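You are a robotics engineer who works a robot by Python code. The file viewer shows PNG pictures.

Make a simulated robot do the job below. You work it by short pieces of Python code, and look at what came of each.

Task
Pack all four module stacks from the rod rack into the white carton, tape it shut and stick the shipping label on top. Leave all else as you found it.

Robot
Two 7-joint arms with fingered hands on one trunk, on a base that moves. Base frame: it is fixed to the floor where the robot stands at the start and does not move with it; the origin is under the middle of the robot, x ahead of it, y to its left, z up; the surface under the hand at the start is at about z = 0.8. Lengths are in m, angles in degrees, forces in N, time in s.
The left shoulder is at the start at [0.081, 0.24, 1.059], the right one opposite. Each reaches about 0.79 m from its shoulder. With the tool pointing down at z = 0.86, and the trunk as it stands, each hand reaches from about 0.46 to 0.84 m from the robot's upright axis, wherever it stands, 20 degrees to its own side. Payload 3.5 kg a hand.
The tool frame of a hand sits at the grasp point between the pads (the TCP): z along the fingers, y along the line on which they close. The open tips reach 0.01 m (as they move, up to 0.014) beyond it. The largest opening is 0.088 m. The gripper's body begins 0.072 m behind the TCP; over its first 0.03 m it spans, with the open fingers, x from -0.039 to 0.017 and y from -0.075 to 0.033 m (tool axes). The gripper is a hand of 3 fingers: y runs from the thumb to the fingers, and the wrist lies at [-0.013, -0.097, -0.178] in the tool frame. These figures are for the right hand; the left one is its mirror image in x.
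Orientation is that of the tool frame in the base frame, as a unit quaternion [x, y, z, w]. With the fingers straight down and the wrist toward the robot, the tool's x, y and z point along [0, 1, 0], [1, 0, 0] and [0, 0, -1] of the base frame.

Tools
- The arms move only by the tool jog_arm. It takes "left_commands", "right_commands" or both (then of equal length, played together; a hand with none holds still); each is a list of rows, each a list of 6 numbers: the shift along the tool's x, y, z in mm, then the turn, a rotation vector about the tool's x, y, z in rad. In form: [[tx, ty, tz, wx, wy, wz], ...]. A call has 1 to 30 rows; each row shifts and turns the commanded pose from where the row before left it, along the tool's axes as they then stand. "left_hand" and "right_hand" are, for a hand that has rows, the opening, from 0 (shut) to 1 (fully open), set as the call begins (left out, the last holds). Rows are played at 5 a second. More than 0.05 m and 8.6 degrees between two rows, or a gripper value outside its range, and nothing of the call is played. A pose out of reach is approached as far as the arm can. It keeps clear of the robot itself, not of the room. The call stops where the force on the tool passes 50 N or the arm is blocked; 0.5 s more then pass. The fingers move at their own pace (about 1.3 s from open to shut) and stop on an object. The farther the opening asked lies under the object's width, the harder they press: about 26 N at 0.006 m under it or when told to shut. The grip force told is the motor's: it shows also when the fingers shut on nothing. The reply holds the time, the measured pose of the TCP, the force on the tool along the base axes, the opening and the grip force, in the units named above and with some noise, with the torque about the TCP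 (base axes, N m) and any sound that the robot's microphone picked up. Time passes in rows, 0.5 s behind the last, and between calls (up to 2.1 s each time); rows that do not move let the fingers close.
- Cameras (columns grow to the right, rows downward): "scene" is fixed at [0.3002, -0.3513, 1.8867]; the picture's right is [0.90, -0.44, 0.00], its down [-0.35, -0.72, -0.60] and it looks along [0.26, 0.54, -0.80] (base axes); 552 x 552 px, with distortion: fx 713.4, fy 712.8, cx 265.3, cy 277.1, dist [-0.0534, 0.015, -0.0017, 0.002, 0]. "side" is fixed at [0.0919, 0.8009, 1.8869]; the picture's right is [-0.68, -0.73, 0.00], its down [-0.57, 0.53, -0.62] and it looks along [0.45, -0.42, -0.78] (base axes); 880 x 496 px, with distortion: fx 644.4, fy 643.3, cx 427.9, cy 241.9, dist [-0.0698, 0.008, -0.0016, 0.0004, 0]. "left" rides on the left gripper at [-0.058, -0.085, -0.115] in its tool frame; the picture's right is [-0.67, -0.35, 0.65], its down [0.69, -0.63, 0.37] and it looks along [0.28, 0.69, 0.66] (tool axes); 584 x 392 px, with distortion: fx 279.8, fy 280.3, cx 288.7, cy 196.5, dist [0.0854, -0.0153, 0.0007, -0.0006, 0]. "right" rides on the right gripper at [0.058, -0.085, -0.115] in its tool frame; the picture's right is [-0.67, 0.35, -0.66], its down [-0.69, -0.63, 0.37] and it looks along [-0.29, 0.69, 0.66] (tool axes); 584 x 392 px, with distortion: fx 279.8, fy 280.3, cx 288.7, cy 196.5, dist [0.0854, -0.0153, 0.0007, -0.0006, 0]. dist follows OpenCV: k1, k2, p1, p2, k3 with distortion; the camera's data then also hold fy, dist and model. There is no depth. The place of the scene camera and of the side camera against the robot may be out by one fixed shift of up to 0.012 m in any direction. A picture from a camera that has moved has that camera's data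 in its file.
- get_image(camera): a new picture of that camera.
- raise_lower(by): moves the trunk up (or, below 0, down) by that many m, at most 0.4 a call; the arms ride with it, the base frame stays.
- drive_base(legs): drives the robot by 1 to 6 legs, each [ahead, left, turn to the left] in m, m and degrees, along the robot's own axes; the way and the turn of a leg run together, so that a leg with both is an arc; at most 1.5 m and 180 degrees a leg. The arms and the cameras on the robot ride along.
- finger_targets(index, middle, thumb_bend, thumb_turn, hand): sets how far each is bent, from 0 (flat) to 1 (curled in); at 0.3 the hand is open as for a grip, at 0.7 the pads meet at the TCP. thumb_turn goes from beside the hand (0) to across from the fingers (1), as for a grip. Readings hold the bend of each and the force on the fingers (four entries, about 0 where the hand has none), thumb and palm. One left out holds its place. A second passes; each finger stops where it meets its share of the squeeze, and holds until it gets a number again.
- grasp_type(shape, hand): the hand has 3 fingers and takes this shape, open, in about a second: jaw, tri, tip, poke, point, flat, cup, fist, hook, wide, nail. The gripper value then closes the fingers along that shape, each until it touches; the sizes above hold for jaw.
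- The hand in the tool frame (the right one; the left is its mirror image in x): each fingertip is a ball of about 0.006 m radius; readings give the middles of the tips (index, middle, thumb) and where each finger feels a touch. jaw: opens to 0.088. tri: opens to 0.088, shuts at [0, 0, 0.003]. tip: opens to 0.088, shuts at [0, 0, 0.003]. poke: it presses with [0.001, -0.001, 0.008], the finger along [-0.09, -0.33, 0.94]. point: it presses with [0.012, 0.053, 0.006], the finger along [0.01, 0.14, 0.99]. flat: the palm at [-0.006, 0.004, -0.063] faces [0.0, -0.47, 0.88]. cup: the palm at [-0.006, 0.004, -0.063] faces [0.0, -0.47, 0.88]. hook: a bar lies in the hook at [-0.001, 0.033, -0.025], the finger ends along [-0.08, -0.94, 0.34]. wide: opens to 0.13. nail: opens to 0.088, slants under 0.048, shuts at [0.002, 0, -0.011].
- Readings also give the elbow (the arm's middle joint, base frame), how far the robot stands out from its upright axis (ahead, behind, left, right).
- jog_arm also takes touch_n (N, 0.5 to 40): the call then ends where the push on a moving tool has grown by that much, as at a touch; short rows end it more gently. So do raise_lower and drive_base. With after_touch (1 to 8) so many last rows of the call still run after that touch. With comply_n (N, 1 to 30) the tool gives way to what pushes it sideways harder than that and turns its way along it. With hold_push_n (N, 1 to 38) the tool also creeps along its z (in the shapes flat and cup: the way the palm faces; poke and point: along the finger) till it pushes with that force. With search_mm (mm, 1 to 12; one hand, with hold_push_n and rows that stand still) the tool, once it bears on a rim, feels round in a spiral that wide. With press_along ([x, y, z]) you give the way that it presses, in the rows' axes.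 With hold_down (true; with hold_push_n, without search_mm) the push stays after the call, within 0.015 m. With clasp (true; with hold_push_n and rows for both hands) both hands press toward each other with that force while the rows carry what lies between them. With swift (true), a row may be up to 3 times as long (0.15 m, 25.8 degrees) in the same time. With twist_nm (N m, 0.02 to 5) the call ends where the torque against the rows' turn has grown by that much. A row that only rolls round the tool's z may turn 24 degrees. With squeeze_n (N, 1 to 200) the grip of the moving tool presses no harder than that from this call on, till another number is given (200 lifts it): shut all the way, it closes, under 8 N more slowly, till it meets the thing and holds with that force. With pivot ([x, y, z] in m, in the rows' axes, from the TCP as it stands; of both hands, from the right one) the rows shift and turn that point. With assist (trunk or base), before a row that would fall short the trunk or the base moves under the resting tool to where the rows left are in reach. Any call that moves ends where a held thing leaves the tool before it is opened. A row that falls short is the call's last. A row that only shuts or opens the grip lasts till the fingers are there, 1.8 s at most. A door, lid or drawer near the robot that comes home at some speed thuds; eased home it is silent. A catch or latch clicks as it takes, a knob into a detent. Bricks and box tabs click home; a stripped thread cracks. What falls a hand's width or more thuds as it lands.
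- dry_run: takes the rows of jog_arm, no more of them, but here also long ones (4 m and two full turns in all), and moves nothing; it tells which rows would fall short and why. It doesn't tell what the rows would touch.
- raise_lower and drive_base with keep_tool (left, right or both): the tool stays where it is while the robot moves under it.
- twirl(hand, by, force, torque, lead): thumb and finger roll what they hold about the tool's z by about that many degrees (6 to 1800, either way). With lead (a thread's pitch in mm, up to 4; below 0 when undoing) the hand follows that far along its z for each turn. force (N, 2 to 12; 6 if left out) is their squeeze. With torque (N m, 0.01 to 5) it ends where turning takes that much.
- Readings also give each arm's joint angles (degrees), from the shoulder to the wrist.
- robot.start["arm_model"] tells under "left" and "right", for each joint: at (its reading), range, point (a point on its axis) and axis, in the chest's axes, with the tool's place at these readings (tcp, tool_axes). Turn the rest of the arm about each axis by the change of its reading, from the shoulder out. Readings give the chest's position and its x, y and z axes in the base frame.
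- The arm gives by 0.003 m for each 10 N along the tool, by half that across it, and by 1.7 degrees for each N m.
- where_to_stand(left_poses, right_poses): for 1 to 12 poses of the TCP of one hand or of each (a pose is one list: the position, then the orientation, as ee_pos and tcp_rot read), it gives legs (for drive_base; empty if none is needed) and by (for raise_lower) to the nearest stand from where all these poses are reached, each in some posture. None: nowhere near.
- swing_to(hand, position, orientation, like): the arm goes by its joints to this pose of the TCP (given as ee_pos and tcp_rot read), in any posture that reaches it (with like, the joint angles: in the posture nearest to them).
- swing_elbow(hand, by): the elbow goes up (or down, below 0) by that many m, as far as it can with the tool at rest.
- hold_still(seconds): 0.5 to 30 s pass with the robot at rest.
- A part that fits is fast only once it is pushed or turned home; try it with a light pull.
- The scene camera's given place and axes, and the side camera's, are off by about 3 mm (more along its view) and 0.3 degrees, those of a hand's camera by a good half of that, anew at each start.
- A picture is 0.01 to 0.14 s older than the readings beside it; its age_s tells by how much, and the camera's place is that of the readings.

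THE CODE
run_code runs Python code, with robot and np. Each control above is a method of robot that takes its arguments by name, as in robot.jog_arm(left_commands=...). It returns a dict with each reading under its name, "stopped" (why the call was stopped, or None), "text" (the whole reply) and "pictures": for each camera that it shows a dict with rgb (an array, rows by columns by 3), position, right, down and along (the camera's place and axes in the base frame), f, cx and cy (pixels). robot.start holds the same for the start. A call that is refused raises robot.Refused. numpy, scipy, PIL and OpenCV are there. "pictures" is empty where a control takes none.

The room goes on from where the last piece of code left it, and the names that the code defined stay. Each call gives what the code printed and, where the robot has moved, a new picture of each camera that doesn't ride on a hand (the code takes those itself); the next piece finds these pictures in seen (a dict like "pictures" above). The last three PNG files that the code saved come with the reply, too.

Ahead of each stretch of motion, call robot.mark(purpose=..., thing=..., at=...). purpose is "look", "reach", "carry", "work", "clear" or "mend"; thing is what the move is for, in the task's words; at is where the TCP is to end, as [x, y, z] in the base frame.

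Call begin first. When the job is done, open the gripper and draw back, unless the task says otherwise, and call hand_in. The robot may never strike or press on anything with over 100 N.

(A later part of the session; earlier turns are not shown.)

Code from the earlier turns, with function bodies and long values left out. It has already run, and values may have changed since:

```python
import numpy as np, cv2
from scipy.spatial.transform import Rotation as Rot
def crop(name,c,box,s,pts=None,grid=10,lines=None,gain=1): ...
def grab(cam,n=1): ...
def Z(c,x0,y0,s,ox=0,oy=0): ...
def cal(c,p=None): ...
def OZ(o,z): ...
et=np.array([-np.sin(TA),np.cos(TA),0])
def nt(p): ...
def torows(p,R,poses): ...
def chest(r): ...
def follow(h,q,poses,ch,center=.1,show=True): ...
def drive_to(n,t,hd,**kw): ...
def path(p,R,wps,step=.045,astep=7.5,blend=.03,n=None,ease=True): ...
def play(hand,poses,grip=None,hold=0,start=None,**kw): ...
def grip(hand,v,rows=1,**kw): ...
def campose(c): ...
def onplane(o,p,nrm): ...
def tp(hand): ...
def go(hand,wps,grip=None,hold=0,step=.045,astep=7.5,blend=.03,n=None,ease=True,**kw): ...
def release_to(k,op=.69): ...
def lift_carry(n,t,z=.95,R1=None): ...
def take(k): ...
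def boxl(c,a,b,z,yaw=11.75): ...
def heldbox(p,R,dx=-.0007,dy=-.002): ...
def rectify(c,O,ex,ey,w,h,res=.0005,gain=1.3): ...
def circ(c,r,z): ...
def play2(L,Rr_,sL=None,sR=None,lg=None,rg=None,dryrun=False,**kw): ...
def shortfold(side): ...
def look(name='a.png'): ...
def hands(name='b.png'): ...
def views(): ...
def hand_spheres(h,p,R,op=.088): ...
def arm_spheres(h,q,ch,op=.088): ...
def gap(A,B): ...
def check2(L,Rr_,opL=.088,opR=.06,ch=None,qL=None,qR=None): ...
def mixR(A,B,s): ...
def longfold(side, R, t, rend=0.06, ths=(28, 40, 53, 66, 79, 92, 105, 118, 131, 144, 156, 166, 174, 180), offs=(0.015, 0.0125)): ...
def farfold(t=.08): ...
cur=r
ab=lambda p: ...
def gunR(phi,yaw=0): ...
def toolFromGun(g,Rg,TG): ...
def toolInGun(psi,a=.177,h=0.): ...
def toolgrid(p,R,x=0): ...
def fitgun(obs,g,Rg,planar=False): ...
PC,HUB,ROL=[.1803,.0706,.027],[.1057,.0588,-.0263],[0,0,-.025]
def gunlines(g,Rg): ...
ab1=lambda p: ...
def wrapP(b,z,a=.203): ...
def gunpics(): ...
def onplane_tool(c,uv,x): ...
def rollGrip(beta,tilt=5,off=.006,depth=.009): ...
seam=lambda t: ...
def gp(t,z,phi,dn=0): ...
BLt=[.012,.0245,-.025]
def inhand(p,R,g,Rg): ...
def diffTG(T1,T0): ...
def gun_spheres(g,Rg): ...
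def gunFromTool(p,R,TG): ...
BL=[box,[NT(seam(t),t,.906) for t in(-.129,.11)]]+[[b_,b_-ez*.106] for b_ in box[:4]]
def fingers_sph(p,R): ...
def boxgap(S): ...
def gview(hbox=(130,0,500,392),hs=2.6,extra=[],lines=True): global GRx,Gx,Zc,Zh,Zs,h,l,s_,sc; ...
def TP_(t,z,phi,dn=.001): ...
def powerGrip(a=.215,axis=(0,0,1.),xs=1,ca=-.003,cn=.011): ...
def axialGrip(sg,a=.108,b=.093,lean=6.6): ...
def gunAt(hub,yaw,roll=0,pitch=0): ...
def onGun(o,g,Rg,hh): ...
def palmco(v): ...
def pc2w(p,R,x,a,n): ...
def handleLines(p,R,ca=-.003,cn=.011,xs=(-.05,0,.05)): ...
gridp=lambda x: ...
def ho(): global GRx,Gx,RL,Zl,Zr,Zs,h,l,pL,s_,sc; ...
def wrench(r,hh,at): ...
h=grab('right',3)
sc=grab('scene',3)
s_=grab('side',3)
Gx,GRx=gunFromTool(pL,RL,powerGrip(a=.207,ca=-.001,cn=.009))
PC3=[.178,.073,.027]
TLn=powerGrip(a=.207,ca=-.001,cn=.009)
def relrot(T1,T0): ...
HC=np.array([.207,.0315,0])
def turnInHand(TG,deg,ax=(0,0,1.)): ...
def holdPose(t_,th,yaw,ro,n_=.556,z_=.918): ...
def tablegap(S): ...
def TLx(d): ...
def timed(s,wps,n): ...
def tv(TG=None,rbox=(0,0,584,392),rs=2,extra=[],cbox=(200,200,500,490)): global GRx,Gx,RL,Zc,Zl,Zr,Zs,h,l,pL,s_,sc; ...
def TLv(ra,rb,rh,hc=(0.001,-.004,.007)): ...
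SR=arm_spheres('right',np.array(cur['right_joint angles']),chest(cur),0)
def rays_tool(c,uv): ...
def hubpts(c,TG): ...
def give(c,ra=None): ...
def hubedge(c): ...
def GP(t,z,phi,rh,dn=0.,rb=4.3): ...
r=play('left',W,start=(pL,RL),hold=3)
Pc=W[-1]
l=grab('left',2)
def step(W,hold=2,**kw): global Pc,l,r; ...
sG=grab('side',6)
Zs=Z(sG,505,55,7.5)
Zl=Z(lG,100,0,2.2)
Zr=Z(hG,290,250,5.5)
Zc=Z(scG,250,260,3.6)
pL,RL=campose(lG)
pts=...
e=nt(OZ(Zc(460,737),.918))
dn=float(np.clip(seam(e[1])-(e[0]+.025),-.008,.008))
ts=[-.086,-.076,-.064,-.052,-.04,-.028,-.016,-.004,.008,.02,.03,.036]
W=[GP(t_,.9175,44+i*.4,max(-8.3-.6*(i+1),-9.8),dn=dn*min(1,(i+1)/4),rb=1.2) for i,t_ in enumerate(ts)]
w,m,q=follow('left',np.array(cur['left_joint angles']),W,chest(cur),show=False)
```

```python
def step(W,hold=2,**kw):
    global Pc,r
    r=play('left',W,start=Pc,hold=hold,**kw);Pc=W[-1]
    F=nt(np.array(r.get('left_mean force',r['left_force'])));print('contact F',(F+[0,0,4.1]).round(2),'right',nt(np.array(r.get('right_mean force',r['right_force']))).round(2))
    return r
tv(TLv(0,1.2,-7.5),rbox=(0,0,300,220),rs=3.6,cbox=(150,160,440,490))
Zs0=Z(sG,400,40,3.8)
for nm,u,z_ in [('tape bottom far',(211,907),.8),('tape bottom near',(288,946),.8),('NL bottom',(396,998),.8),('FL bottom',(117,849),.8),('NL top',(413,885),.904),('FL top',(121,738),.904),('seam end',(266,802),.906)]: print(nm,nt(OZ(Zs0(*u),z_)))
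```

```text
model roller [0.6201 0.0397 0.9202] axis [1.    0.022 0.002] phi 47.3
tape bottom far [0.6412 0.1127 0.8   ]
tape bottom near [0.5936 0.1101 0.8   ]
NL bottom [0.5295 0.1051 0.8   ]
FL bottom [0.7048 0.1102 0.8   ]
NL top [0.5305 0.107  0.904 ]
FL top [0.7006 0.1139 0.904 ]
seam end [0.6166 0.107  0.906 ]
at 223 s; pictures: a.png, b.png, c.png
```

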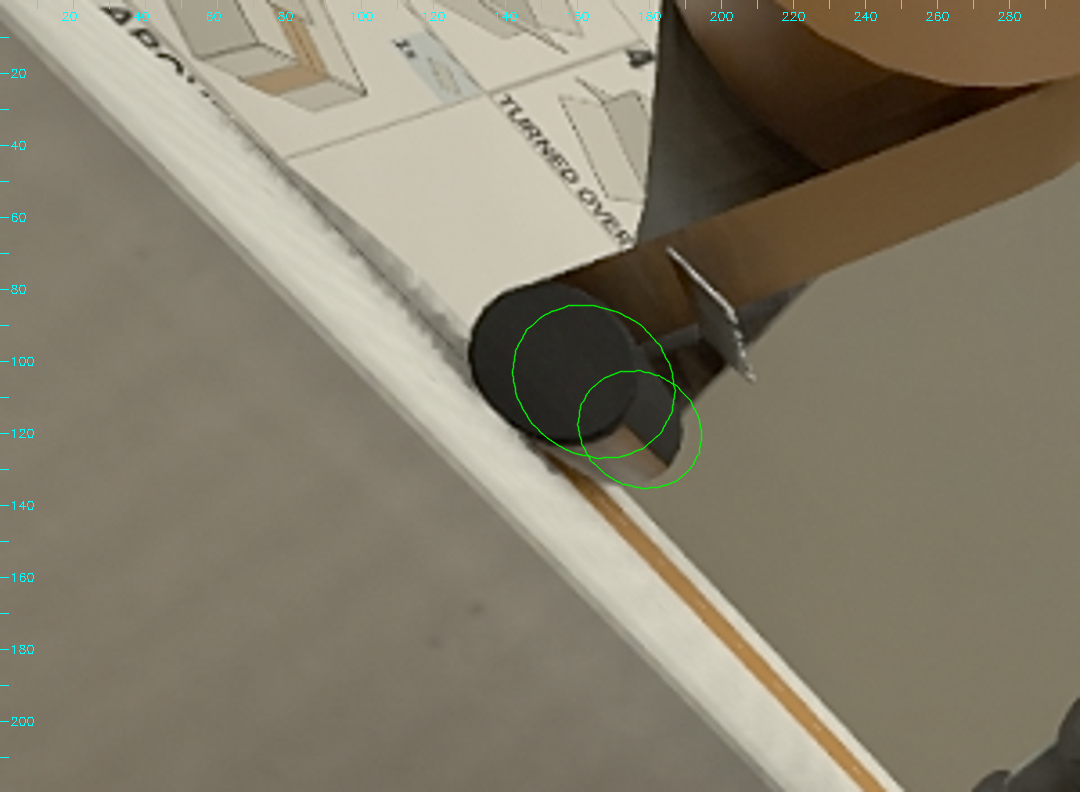

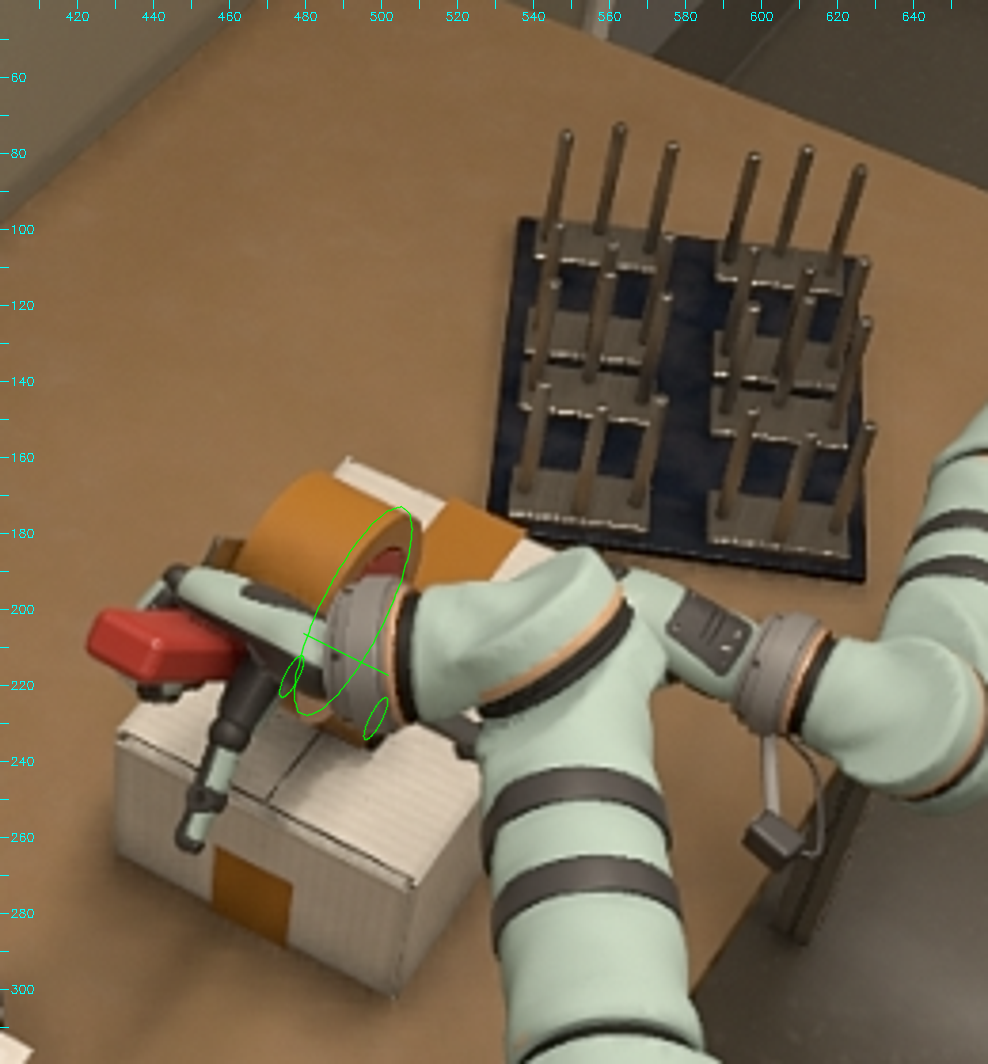

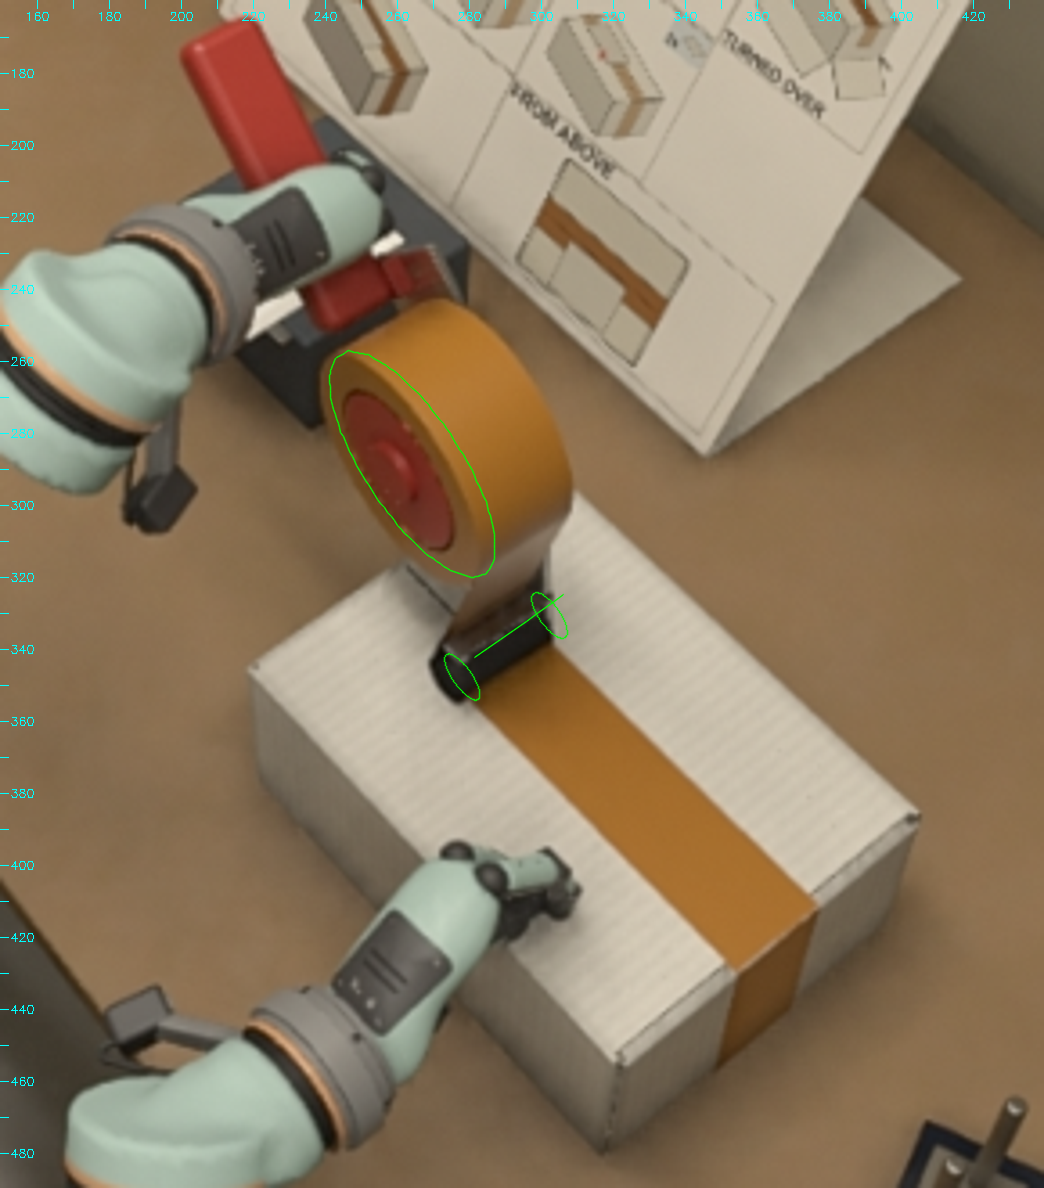

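```python
HE=[.291,.0315,0]
GA,GRA=fitgun([(Zr(553,362),ROL),(Zc(449,676),ROL),(Zc(390,470),HUB),(Zc(432,246),PC3),(Zs(125,640),HE),(Zs(218,538),PC3)],Gx,GRx)
TLa=inhand(pL,RL,GA,GRA)
print('in hand',relrot(TLa,TLn),palmco(RL.T@(GA+GRA@HC-pL)),'roller',nt(GA),'axis',nt(GRA[:,2]),'phi',np.degrees(np.arctan2(GRA[:,0]@et,GRA[2,0])),'HC',nt(GA+GRA@HC))
print('cmd tcp',nt(Pc[0]),'meas',nt(pL),'rot err',np.degrees(Rot.from_matrix(RL@Pc[1].T).as_rotvec()).round(1))
def lefthand_sph(p,R):
    S=[(x,a,n_,.008) for x in(-.008,.009) for a,n_ in[(.015,-.01),(.024,.01),(.028,.026),(.008,.033),(-.001,.021)]]+[(-.004,a,n_,r_) for a,n_,r_ in[(-.025,.015,.013),(-.028,.038,.01),(-.028,.063,.009),(-.032,.083,.008)]]
    return np.vstack([np.array([[*pc2w(p,R,x,a,n_),r_] for x,a,n_,r_ in S]),hand_spheres('left',p,R,0)[9:]])
def printergap(S):
    q=np.array([nt(x) for x in S[:,:3]]);d=np.abs(q-[.71,.316,.839])-[.08,.06,.039]
    return round(float((np.linalg.norm(np.maximum(d,0),axis=1)+np.minimum(d.max(1),0)-S[:,3]).min()),4)
for x in [(.098,.918,66,-12),(.124,.892,72,14),(.124,.858,72,14),(.124,.858,76,14),(.124,.858,68,14),(.13,.858,35,6)]:
    P=GP(*x,rb=2);S=lefthand_sph(*P);G_=gun_spheres(*gp(*x[:3]))
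    w,m,q=follow('left',np.array(cur['left_joint angles']),[P],chest(cur),show=False)
    print(x,'hand-printer',printergap(S),'gun-printer',printergap(G_),'hand-table',tablegap(arm_spheres('left',q[-1],chest(cur),0)[9:]),tablegap(S),'box',boxgap(S),'err',round(w,3),'margin',round(m),np.round(q[-1]))
```

```text
px res [ 0.  -0.6  0.  -0.4  0.9 -0.   1.   0.9 -0.1  1.3  0.9 -0.3]
in hand [-2.7 -0.1 -6.5] [ 0.0019 -0.0029  0.0078] roller [0.6173 0.0438 0.9181] axis [ 0.9994 -0.0291  0.0183] phi 46.24198080688551 HC [0.618  0.1715 1.084 ]
cmd tcp [0.6502 0.2087 1.0461] meas [0.6463 0.2087 1.0504] rot err [-1.3  0.3  0.3]
(0.098, 0.918, 66, -12) hand-printer 0.0919 gun-printer 0.1026 hand-table 0.181 0.159 box 0.125 err 0.0 margin 32 [ 80.  93. -66. 108.  45. -58.  59.]
(0.124, 0.892, 72, 14) hand-printer 0.0483 gun-printer 0.0562 hand-table 0.17 0.101 box 0.1436 err 0.0 margin 32 [ 69.  96. -63. 100.  45. -29.  71.]
(0.124, 0.858, 72, 14) hand-printer 0.0373 gun-printer 0.0297 hand-table 0.136 0.067 box 0.1285 err 0.0 margin 32 [ 64.  93. -63.  99.  34. -27.  79.]
(0.124, 0.858, 76, 14) hand-printer 0.0275 gun-printer 0.0227 hand-table 0.124 0.054 box 0.1319 err 0.0 margin 32 [ 61.  92. -61.  97.  31. -23.  82.]
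(0.124, 0.858, 68, 14) hand-printer 0.0398 gun-printer 0.0369 hand-table 0.145 0.081 box 0.1251 err 0.0 margin 32 [ 67.  94. -63. 101.  37. -32.  75.]
(0.13, 0.858, 35, 6) hand-printer 0.1152 gun-printer 0.0926 hand-table 0.185 0.184 box 0.0996 err 0.0 margin 32 [ 86.  86. -67. 112.  46. -77.  56.]
at 223 s; pictures: none, as the robot has not moved
```

```python
def GQ(t,z,phi,rh,ract,dn=.003): return toolFromGun(*gp(t,z,phi,dn),TLv(min(-.8+.25*ract,2),min(2.2+.3*ract,5.5),rh))
ts=[.042,.051,.060,.069,.078,.086,.092,.095]
W=[GQ(t_,.9175,ph,rh,-7.5) for t_,ph,rh in zip(ts,[50,53,56,59,62,65,67,68],[-10.3,-10.8,-11.3,-11.8,-12.2,-12.5,-12.7,-12.7])]
print(np.round(torows(*Pc,W)[0],3))
step(W,hold=2)
def lv(TG):
    global h,l,s_,sc,pL,RL,Gx,GRx,Zl,Zr,Zs,Zc
    h=grab('right',2);sc=grab('scene',3);s_=grab('side',3);l=grab('left',2)
    pL,RL=campose(l);Gx,GRx=gunFromTool(pL,RL,TG)
    print('model roller',nt(Gx),'axis',nt(GRx[:,2]).round(3),'phi',np.degrees(np.arctan2(GRx[:,0]@et,GRx[2,0])).round(1),'cmd-meas',nt(Pc[0]-pL))
    gl=gunlines(Gx,GRx)
    crop('a.png',cal(h),(0,0,200,150),5,gain=1.4,lines=gl[:2])
    crop('b.png',cal(s_),(380,190,540,350),6,gain=1.3,lines=gl[:3]);crop('c.png',cal(sc),(150,180,330,380),5,gain=1.2,lines=gl[:3])
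    Zr=Z(h,0,0,5);Zs=Z(s_,380,190,6);Zc=Z(sc,150,180,5)
lv(TLv(-2.7,0,-8.5,(.002,-.003,.0078)))
```

```text
[  2.98  -11.022   8.149   0.065  -0.01   -0.023]
t 224.7 stopped: None | base [0.0235, -0.1144, 11.8]
left ntz [0.6378 0.3057 0.984 ] z [ 0.41  0.51 -0.76] y [ 0.91 -0.21  0.35] F [0.  0.1 2.2] M [-0.73 -0.02  0.  ] w 0.0549 g 41.8 ff [26.9, 19.4, 0.0, 0.0, 13.7, 23.4] q [ 81  92 -66 108  50 -64  61]
  > left_mean force: [-0.64, 0.16, 1.53]
  > left_touch: [[-0.0093, 0.0193, -0.0614], [0.0081, -0.0073, -0.0474], [-0.0097, -0.0205, -0.0605]]
  > right_mean force: [0.53, -3.13, 10.92]
  > right_still pressing with: 12
  > left joints allow a turn about the tool's z of: [260.0, -150.0]
  > heard: rip
contact F [-0.59  0.29  5.63] right [-0.12 -3.17 10.92]
model roller [0.618  0.1032 0.9139] axis [ 0.999  0.037 -0.004] phi 65.1 cmd-meas [ 0.004  -0.0004 -0.0048]
at 225 s; pictures: scene, side, a.png, b.png, c.png
```

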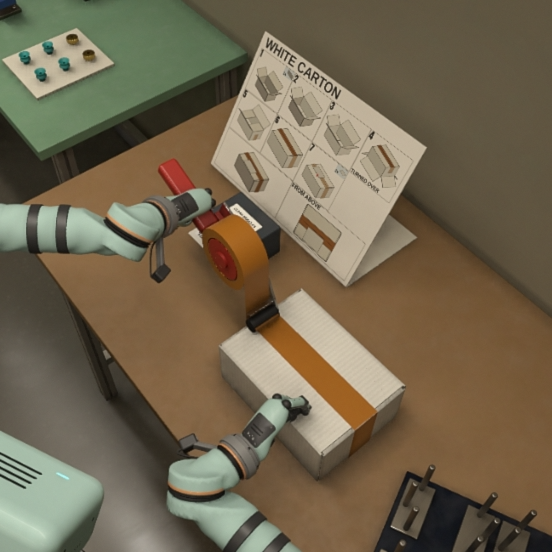

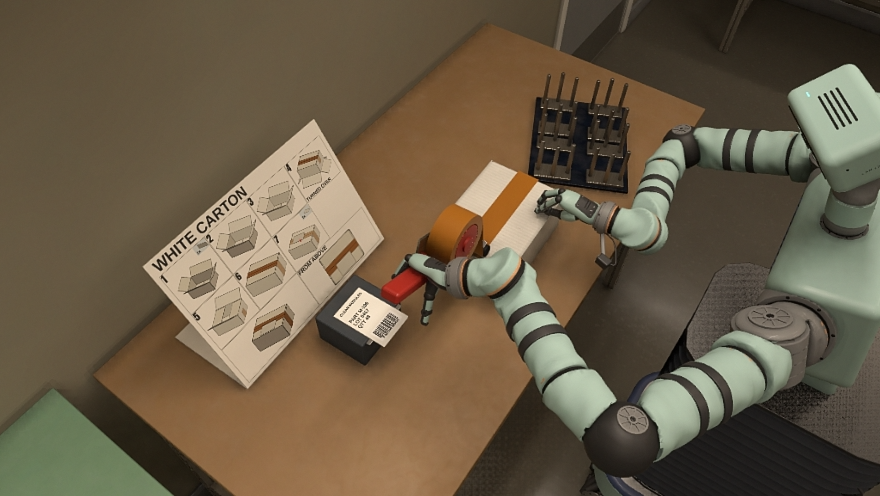

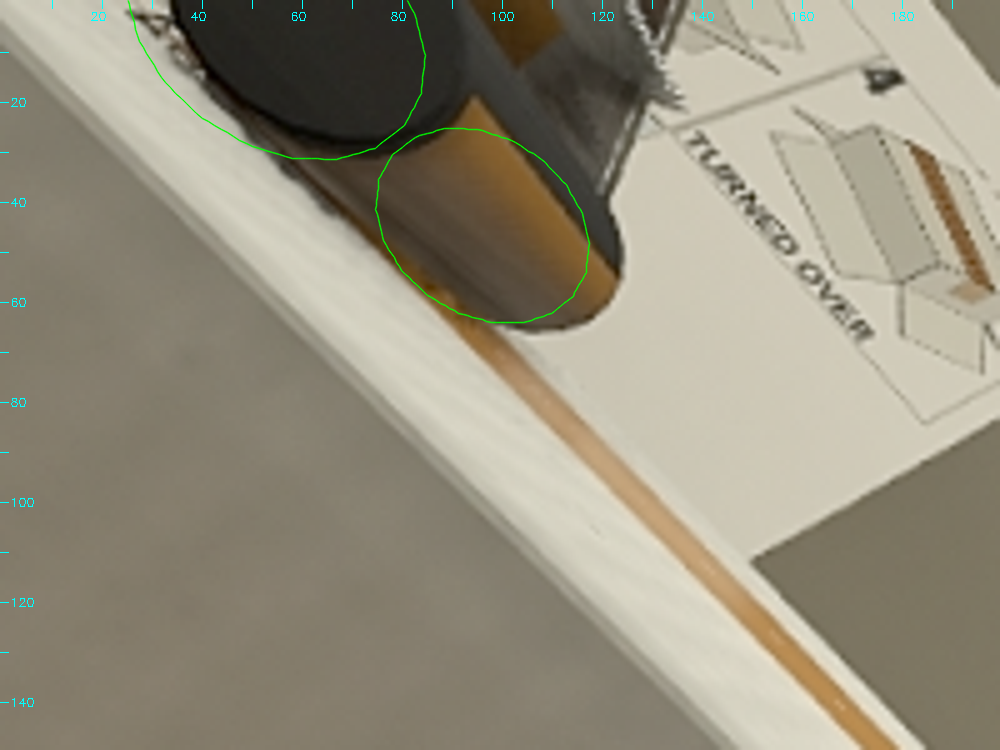

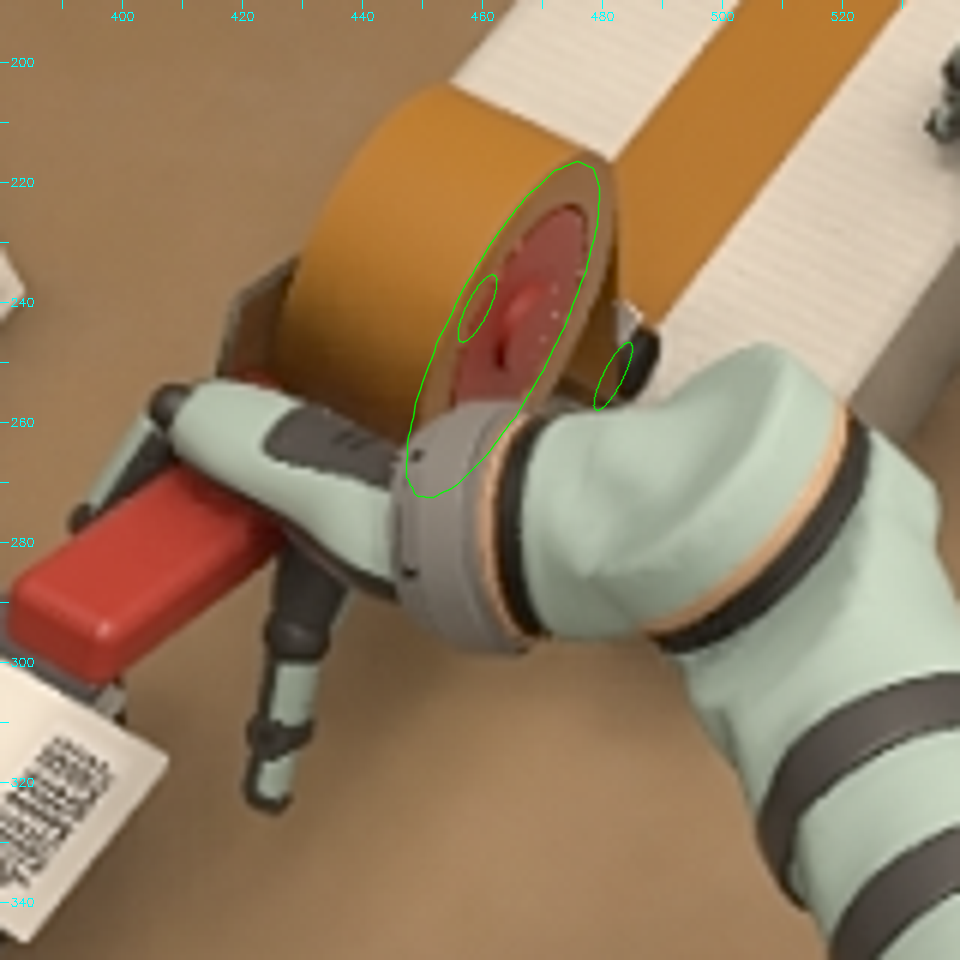

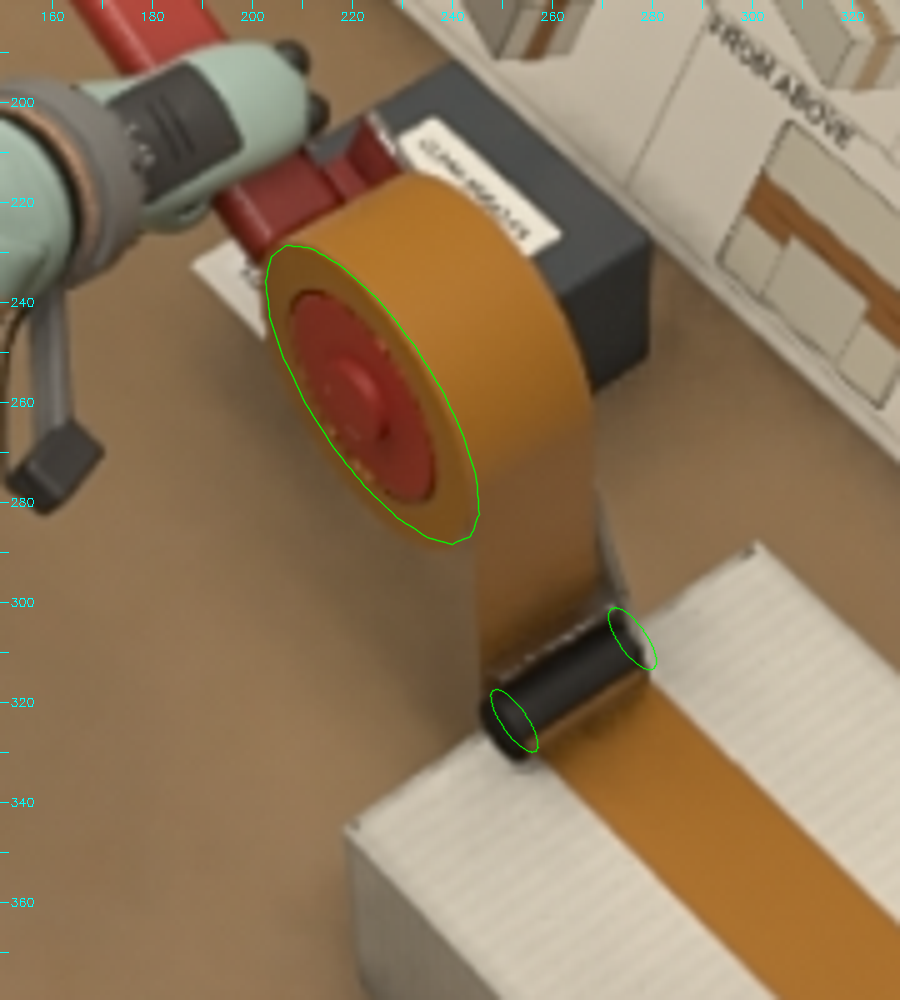

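```python
act=[(.105,.918,68.5,-12.7,-9.5),(.109,.9178,69,-11.8,-9),(.113,.9165,69.5,-8.5,-6.5),(.1172,.9135,70,-4,-3),(.121,.909,70.5,1,1),(.1228,.903,71,6,5.5),(.123,.897,71.5,10,9),(.123,.892,72,13,12)]
off=np.linspace(.006,.004,len(act))
W=[GQ(t_-o*.87,z_-max(o*.5-.0025,0)*0-(.0005 if i<2 else o*.4),ph,rh,ra_,dn=.005) for i,((t_,z_,ph,rh,ra_),o) in enumerate(zip(act,off))]
print([round(np.degrees(np.linalg.norm(x[3:])),1) for x in torows(*Pc,W)])
step(W,hold=3)
lv(TLv(2,5.5,12,(.002,-.004,.007)))
```

```text
[np.float64(0.9), np.float64(1.4), np.float64(3.9), np.float64(5.2), np.float64(5.7), np.float64(5.8), np.float64(4.7), np.float64(3.6)]
t 227.8 stopped: None | base [0.0235, -0.1144, 11.8]
left ntz [0.6434 0.3079 0.9352] z [ 0.49  0.05 -0.87] y [ 0.87 -0.11  0.48] F [ 0.2  0.3 -4.8] M [ 0.39 -0.13 -0.01] w 0.0551 g 31.4 ff [22.9, 9.9, 0.0, 0.0, 10.7, 19.2] q [ 68  96 -63 100  46 -26  65]
  > left_mean force: [-0.12, 0.05, -4.23]
  > left_touch: [[-0.0083, 0.018, -0.0605], [0.0089, -0.0062, -0.0501], [-0.0077, -0.0188, -0.0615]]
  > right_mean force: [0.22, -2.8, 11.54]
  > right_still pressing with: 12
  > left joints allow a turn about the tool's z of: [0.0, -90.0]
contact F [-0.11  0.07 -0.13] right [-0.35 -2.79 11.54]
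model roller [0.6175 0.1196 0.8959] axis [ 1.     0.031 -0.003] phi 72.6 cmd-meas [ 0.004  -0.0005 -0.0033]
at 228 s; pictures: scene, side, a.png, b.png, c.png
```

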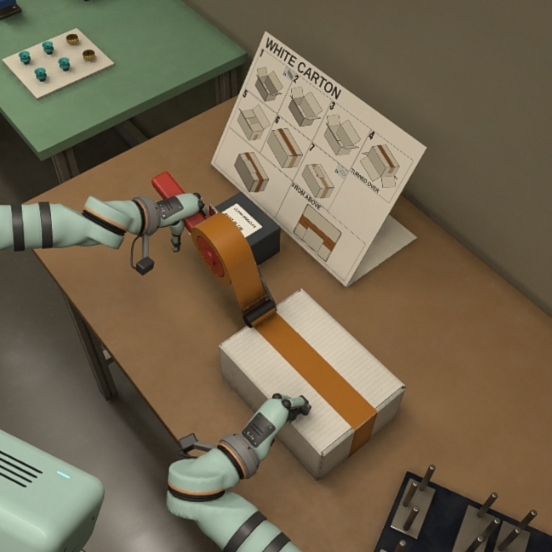

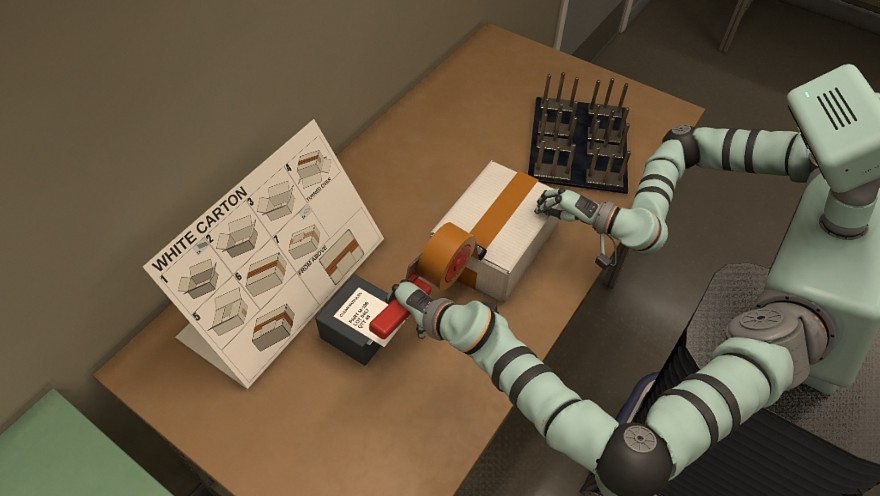

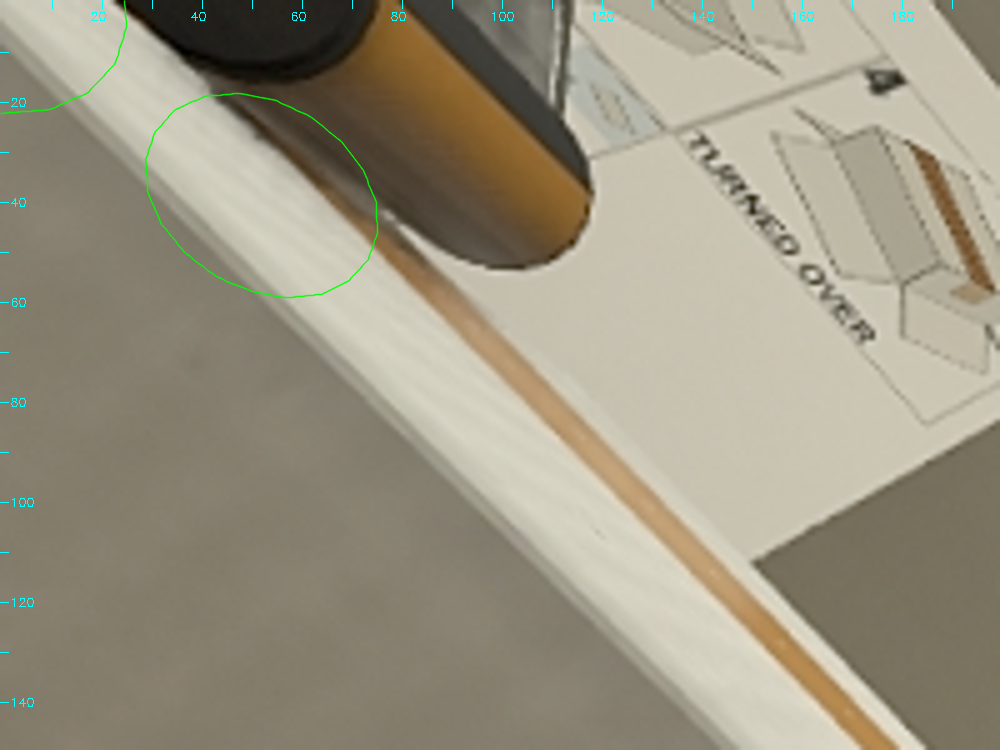

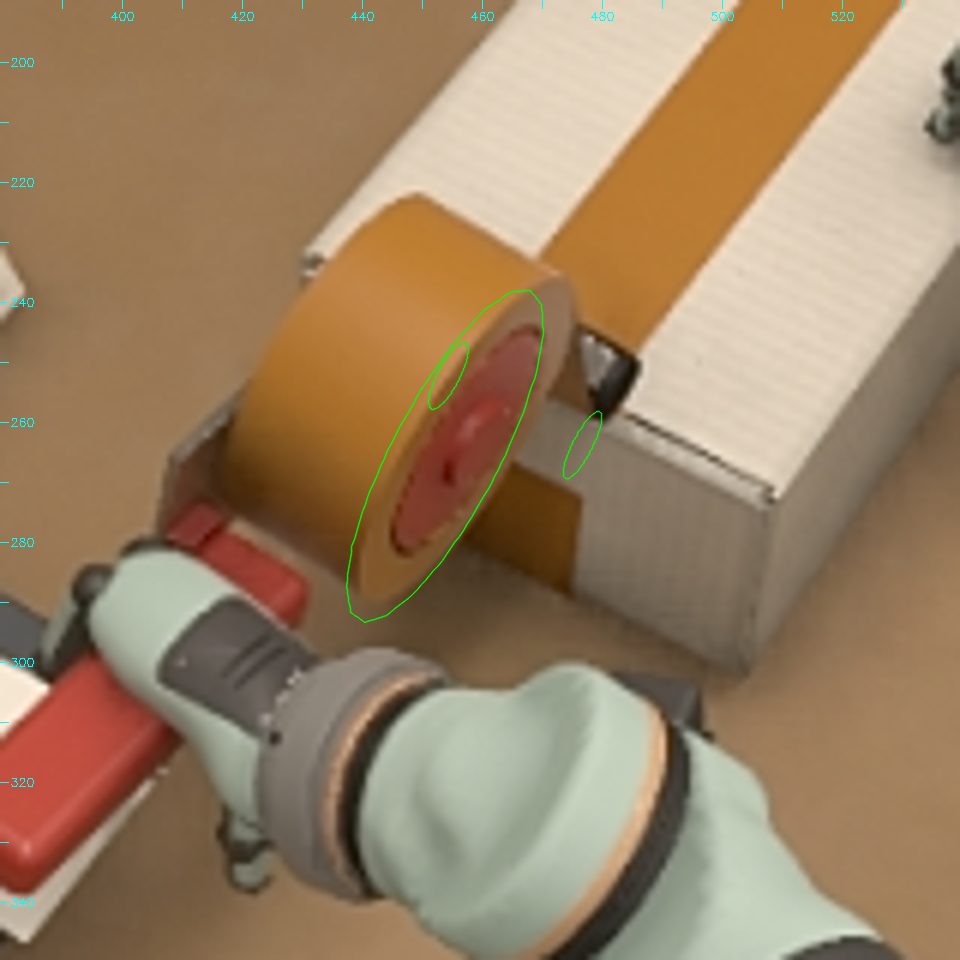

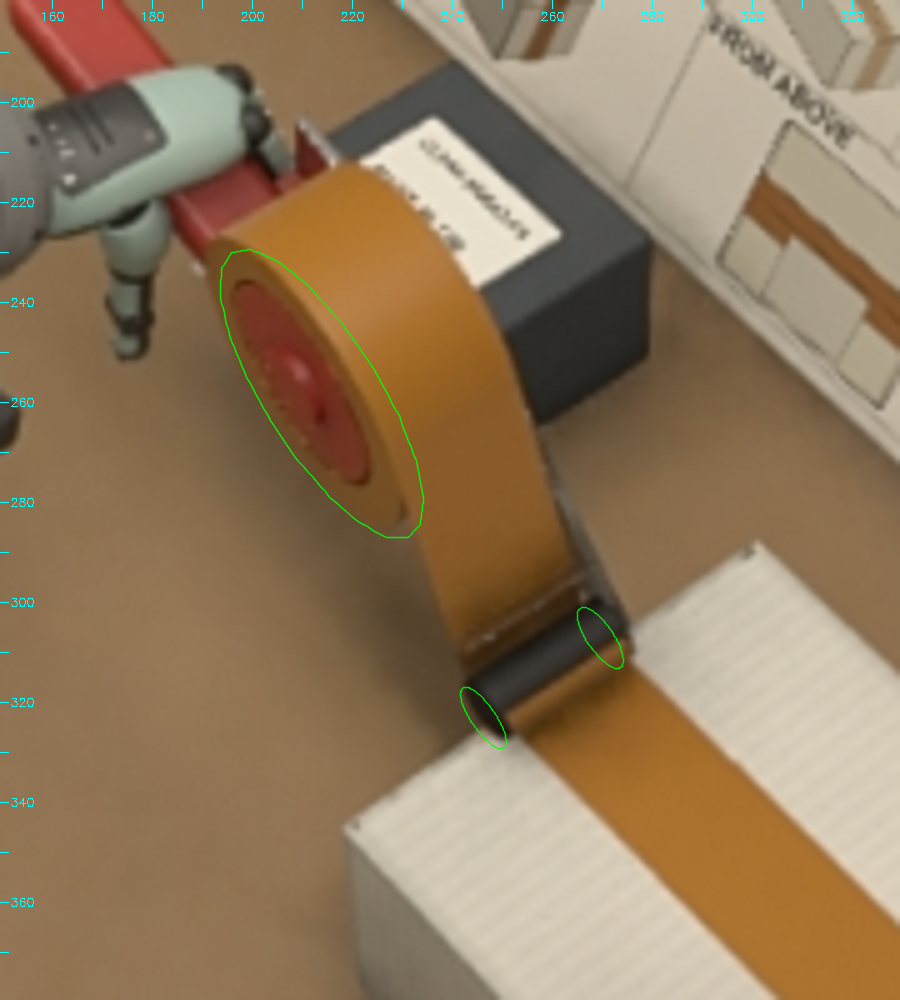

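```python
GA,GRA=fitgun([(Zc(485,710),ROL),(Zc(293,384),HUB),(Zc(301,121),PC3),(Zs(617,388),ROL),(Zs(466,441),HUB),(Zs(169,457),PC3),(Zs(583,326),BLt) ][:6],Gx,GRx)
TLa=inhand(pL,RL,GA,GRA)
print('in hand',relrot(TLa,TLn),palmco(RL.T@(GA+GRA@HC-pL)),'roller',nt(GA),'axis',nt(GRA[:,2]),'phi',np.degrees(np.arctan2(GRA[:,0]@et,GRA[2,0])),'HC',nt(GA+GRA@HC))
gl=gunlines(GA,GRA)
crop('a.png',cal(h),(0,0,200,150),5,gain=1.4,lines=gl[:2])
crop('b.png',cal(s_),(380,190,540,350),6,gain=1.3,lines=gl)
crop('c.png',cal(l),(100,0,584,392),2.2,gain=1.4,lines=gl[3:5]+BL[:1])
```

```text
px res [ 0.1 -0.6  0.8 -0.5  0.6 -0.3  0.3  0.2  0.5  0.7  0.8  0.5]
in hand [0.4 3.8 4.8] [ 0.0015 -0.0043  0.0076] roller [0.6118 0.1091 0.9196] axis [ 0.9999 -0.0035  0.0135] phi 79.84656886799168 HC [0.6116 0.3073 0.9871]
Traceback (most recent call last):
  File "code127", line 7, in <module>
    crop('c.png',cal(l),(100,0,584,392),2.2,gain=1.4,lines=gl[3:5]+BL[:1])
    ~~~~^^^^^^^^^^^^^^^^^^^^^^^^^^^^^^^^^^^^^^^^^^^^^^^^^^^^^^^^^^^^^^^^^^
  File "code3", line 41, in crop
    uv=proj(c,pp); cv2.polylines(a,[np.array([f(u,v) for u,v in uv],np.int32)],False,(0,255,0),1,cv2.LINE_AA)
                                    ~~~~~~~~^^^^^^^^^^^^^^^^^^^^^^^^^^^^^^^^^
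OverflowError: Python integer -3849116449 out of bounds for int32
at 228 s; pictures: a.png, b.png
```

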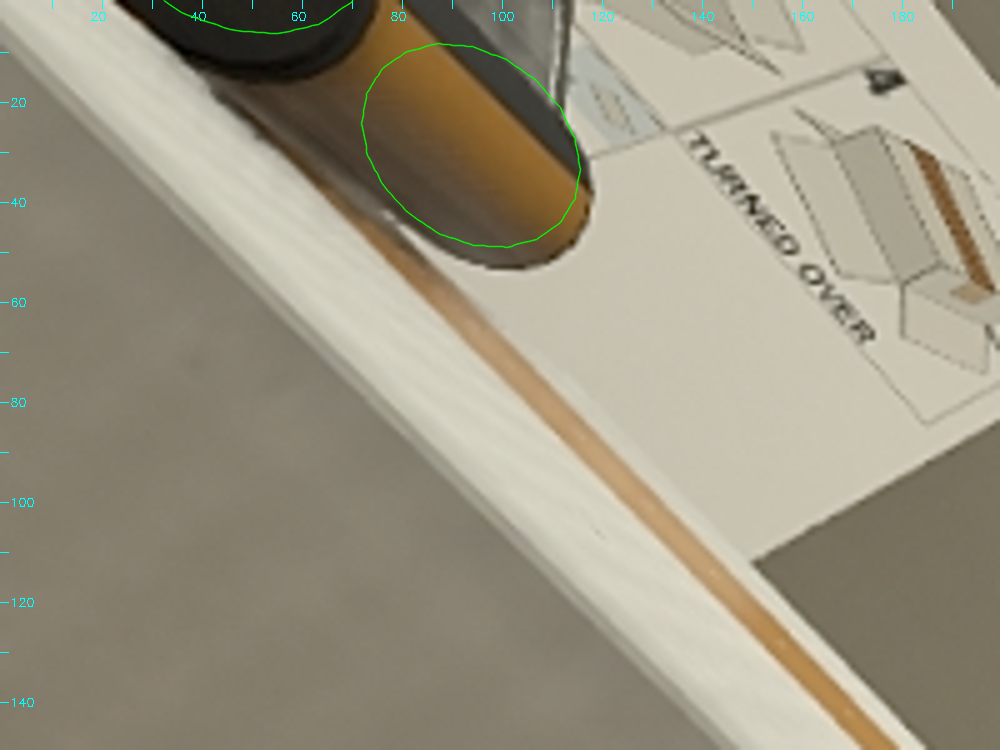

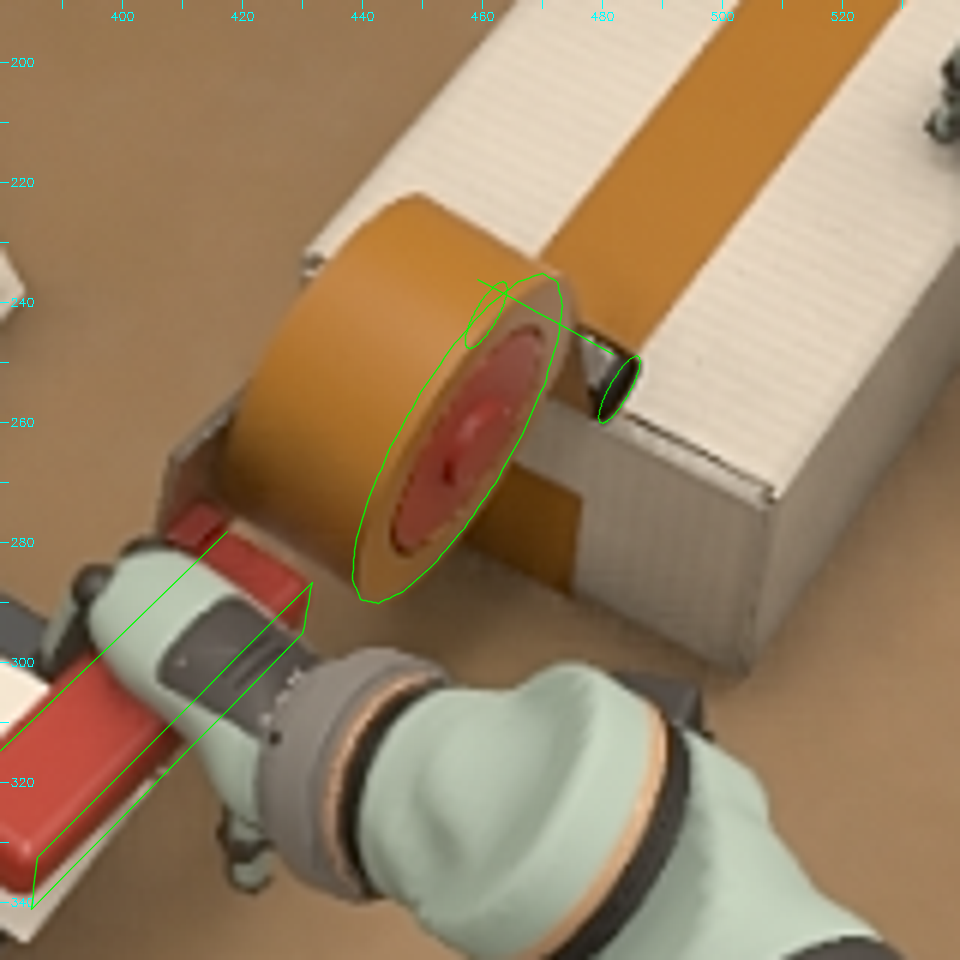

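```python
hcA=palmco(RL.T@(GA+GRA@HC-pL))
def GW(t,z,phi,rh,dn=0.,rb=None): return toolFromGun(*gp(t,z,phi,dn),TLv(.4+.15*(rh-4.8),3.8+.2*(rh-4.8) if rb is None else rb,rh,hcA))
Pc=(pL,RL)
W=[GW(*x,dn=d) for x,d in zip([(.1125,.9175,79.3,4.8),(.1175,.914,78.5,4.8),(.1215,.909,77.8,4.8),(.1233,.903,77.2,4.8),(.123,.897,76.8,5.5),(.122,.8935,76.5,7.5),(.1213,.892,76.5,9.5)],[-.003,-.002,-.001,0,0,0,0])]
step(W,hold=3)
lv(TLv(1,4.6,9,hcA))
```

```text
t 229.9 stopped: None | base [0.0235, -0.1144, 11.8]
left ntz [0.6424 0.3153 0.9197] z [ 0.47  0.03 -0.88] y [ 0.88 -0.08  0.47] F [-0.9  0.9 -2. ] M [ 0.06 -0.05 -0.05] w 0.0551 g 30.2 ff [21.9, 11.2, 0.1, 0.0, 11.4, 16.7] q [ 68  95 -65  99  44 -23  67]
  > left_mean force: [-0.26, 0.87, -2.68]
  > left_touch: [[-0.0089, 0.0186, -0.0612], [0.0088, -0.0057, -0.0498], [-0.0076, -0.0183, -0.0602]]
  > right_mean force: [0.45, -2.58, 11.79]
  > right_still pressing with: 12
  > left joints allow a turn about the tool's z of: [0.0, -90.0]
contact F [-0.08  0.9   1.42] right [-0.08 -2.62 11.79]
model roller [0.6171 0.1207 0.8961] axis [ 1.     0.027 -0.008] phi 77.5 cmd-meas [-0.0015 -0.0003 -0.0006]
at 230 s; pictures: scene, side, a.png, b.png, c.png
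```

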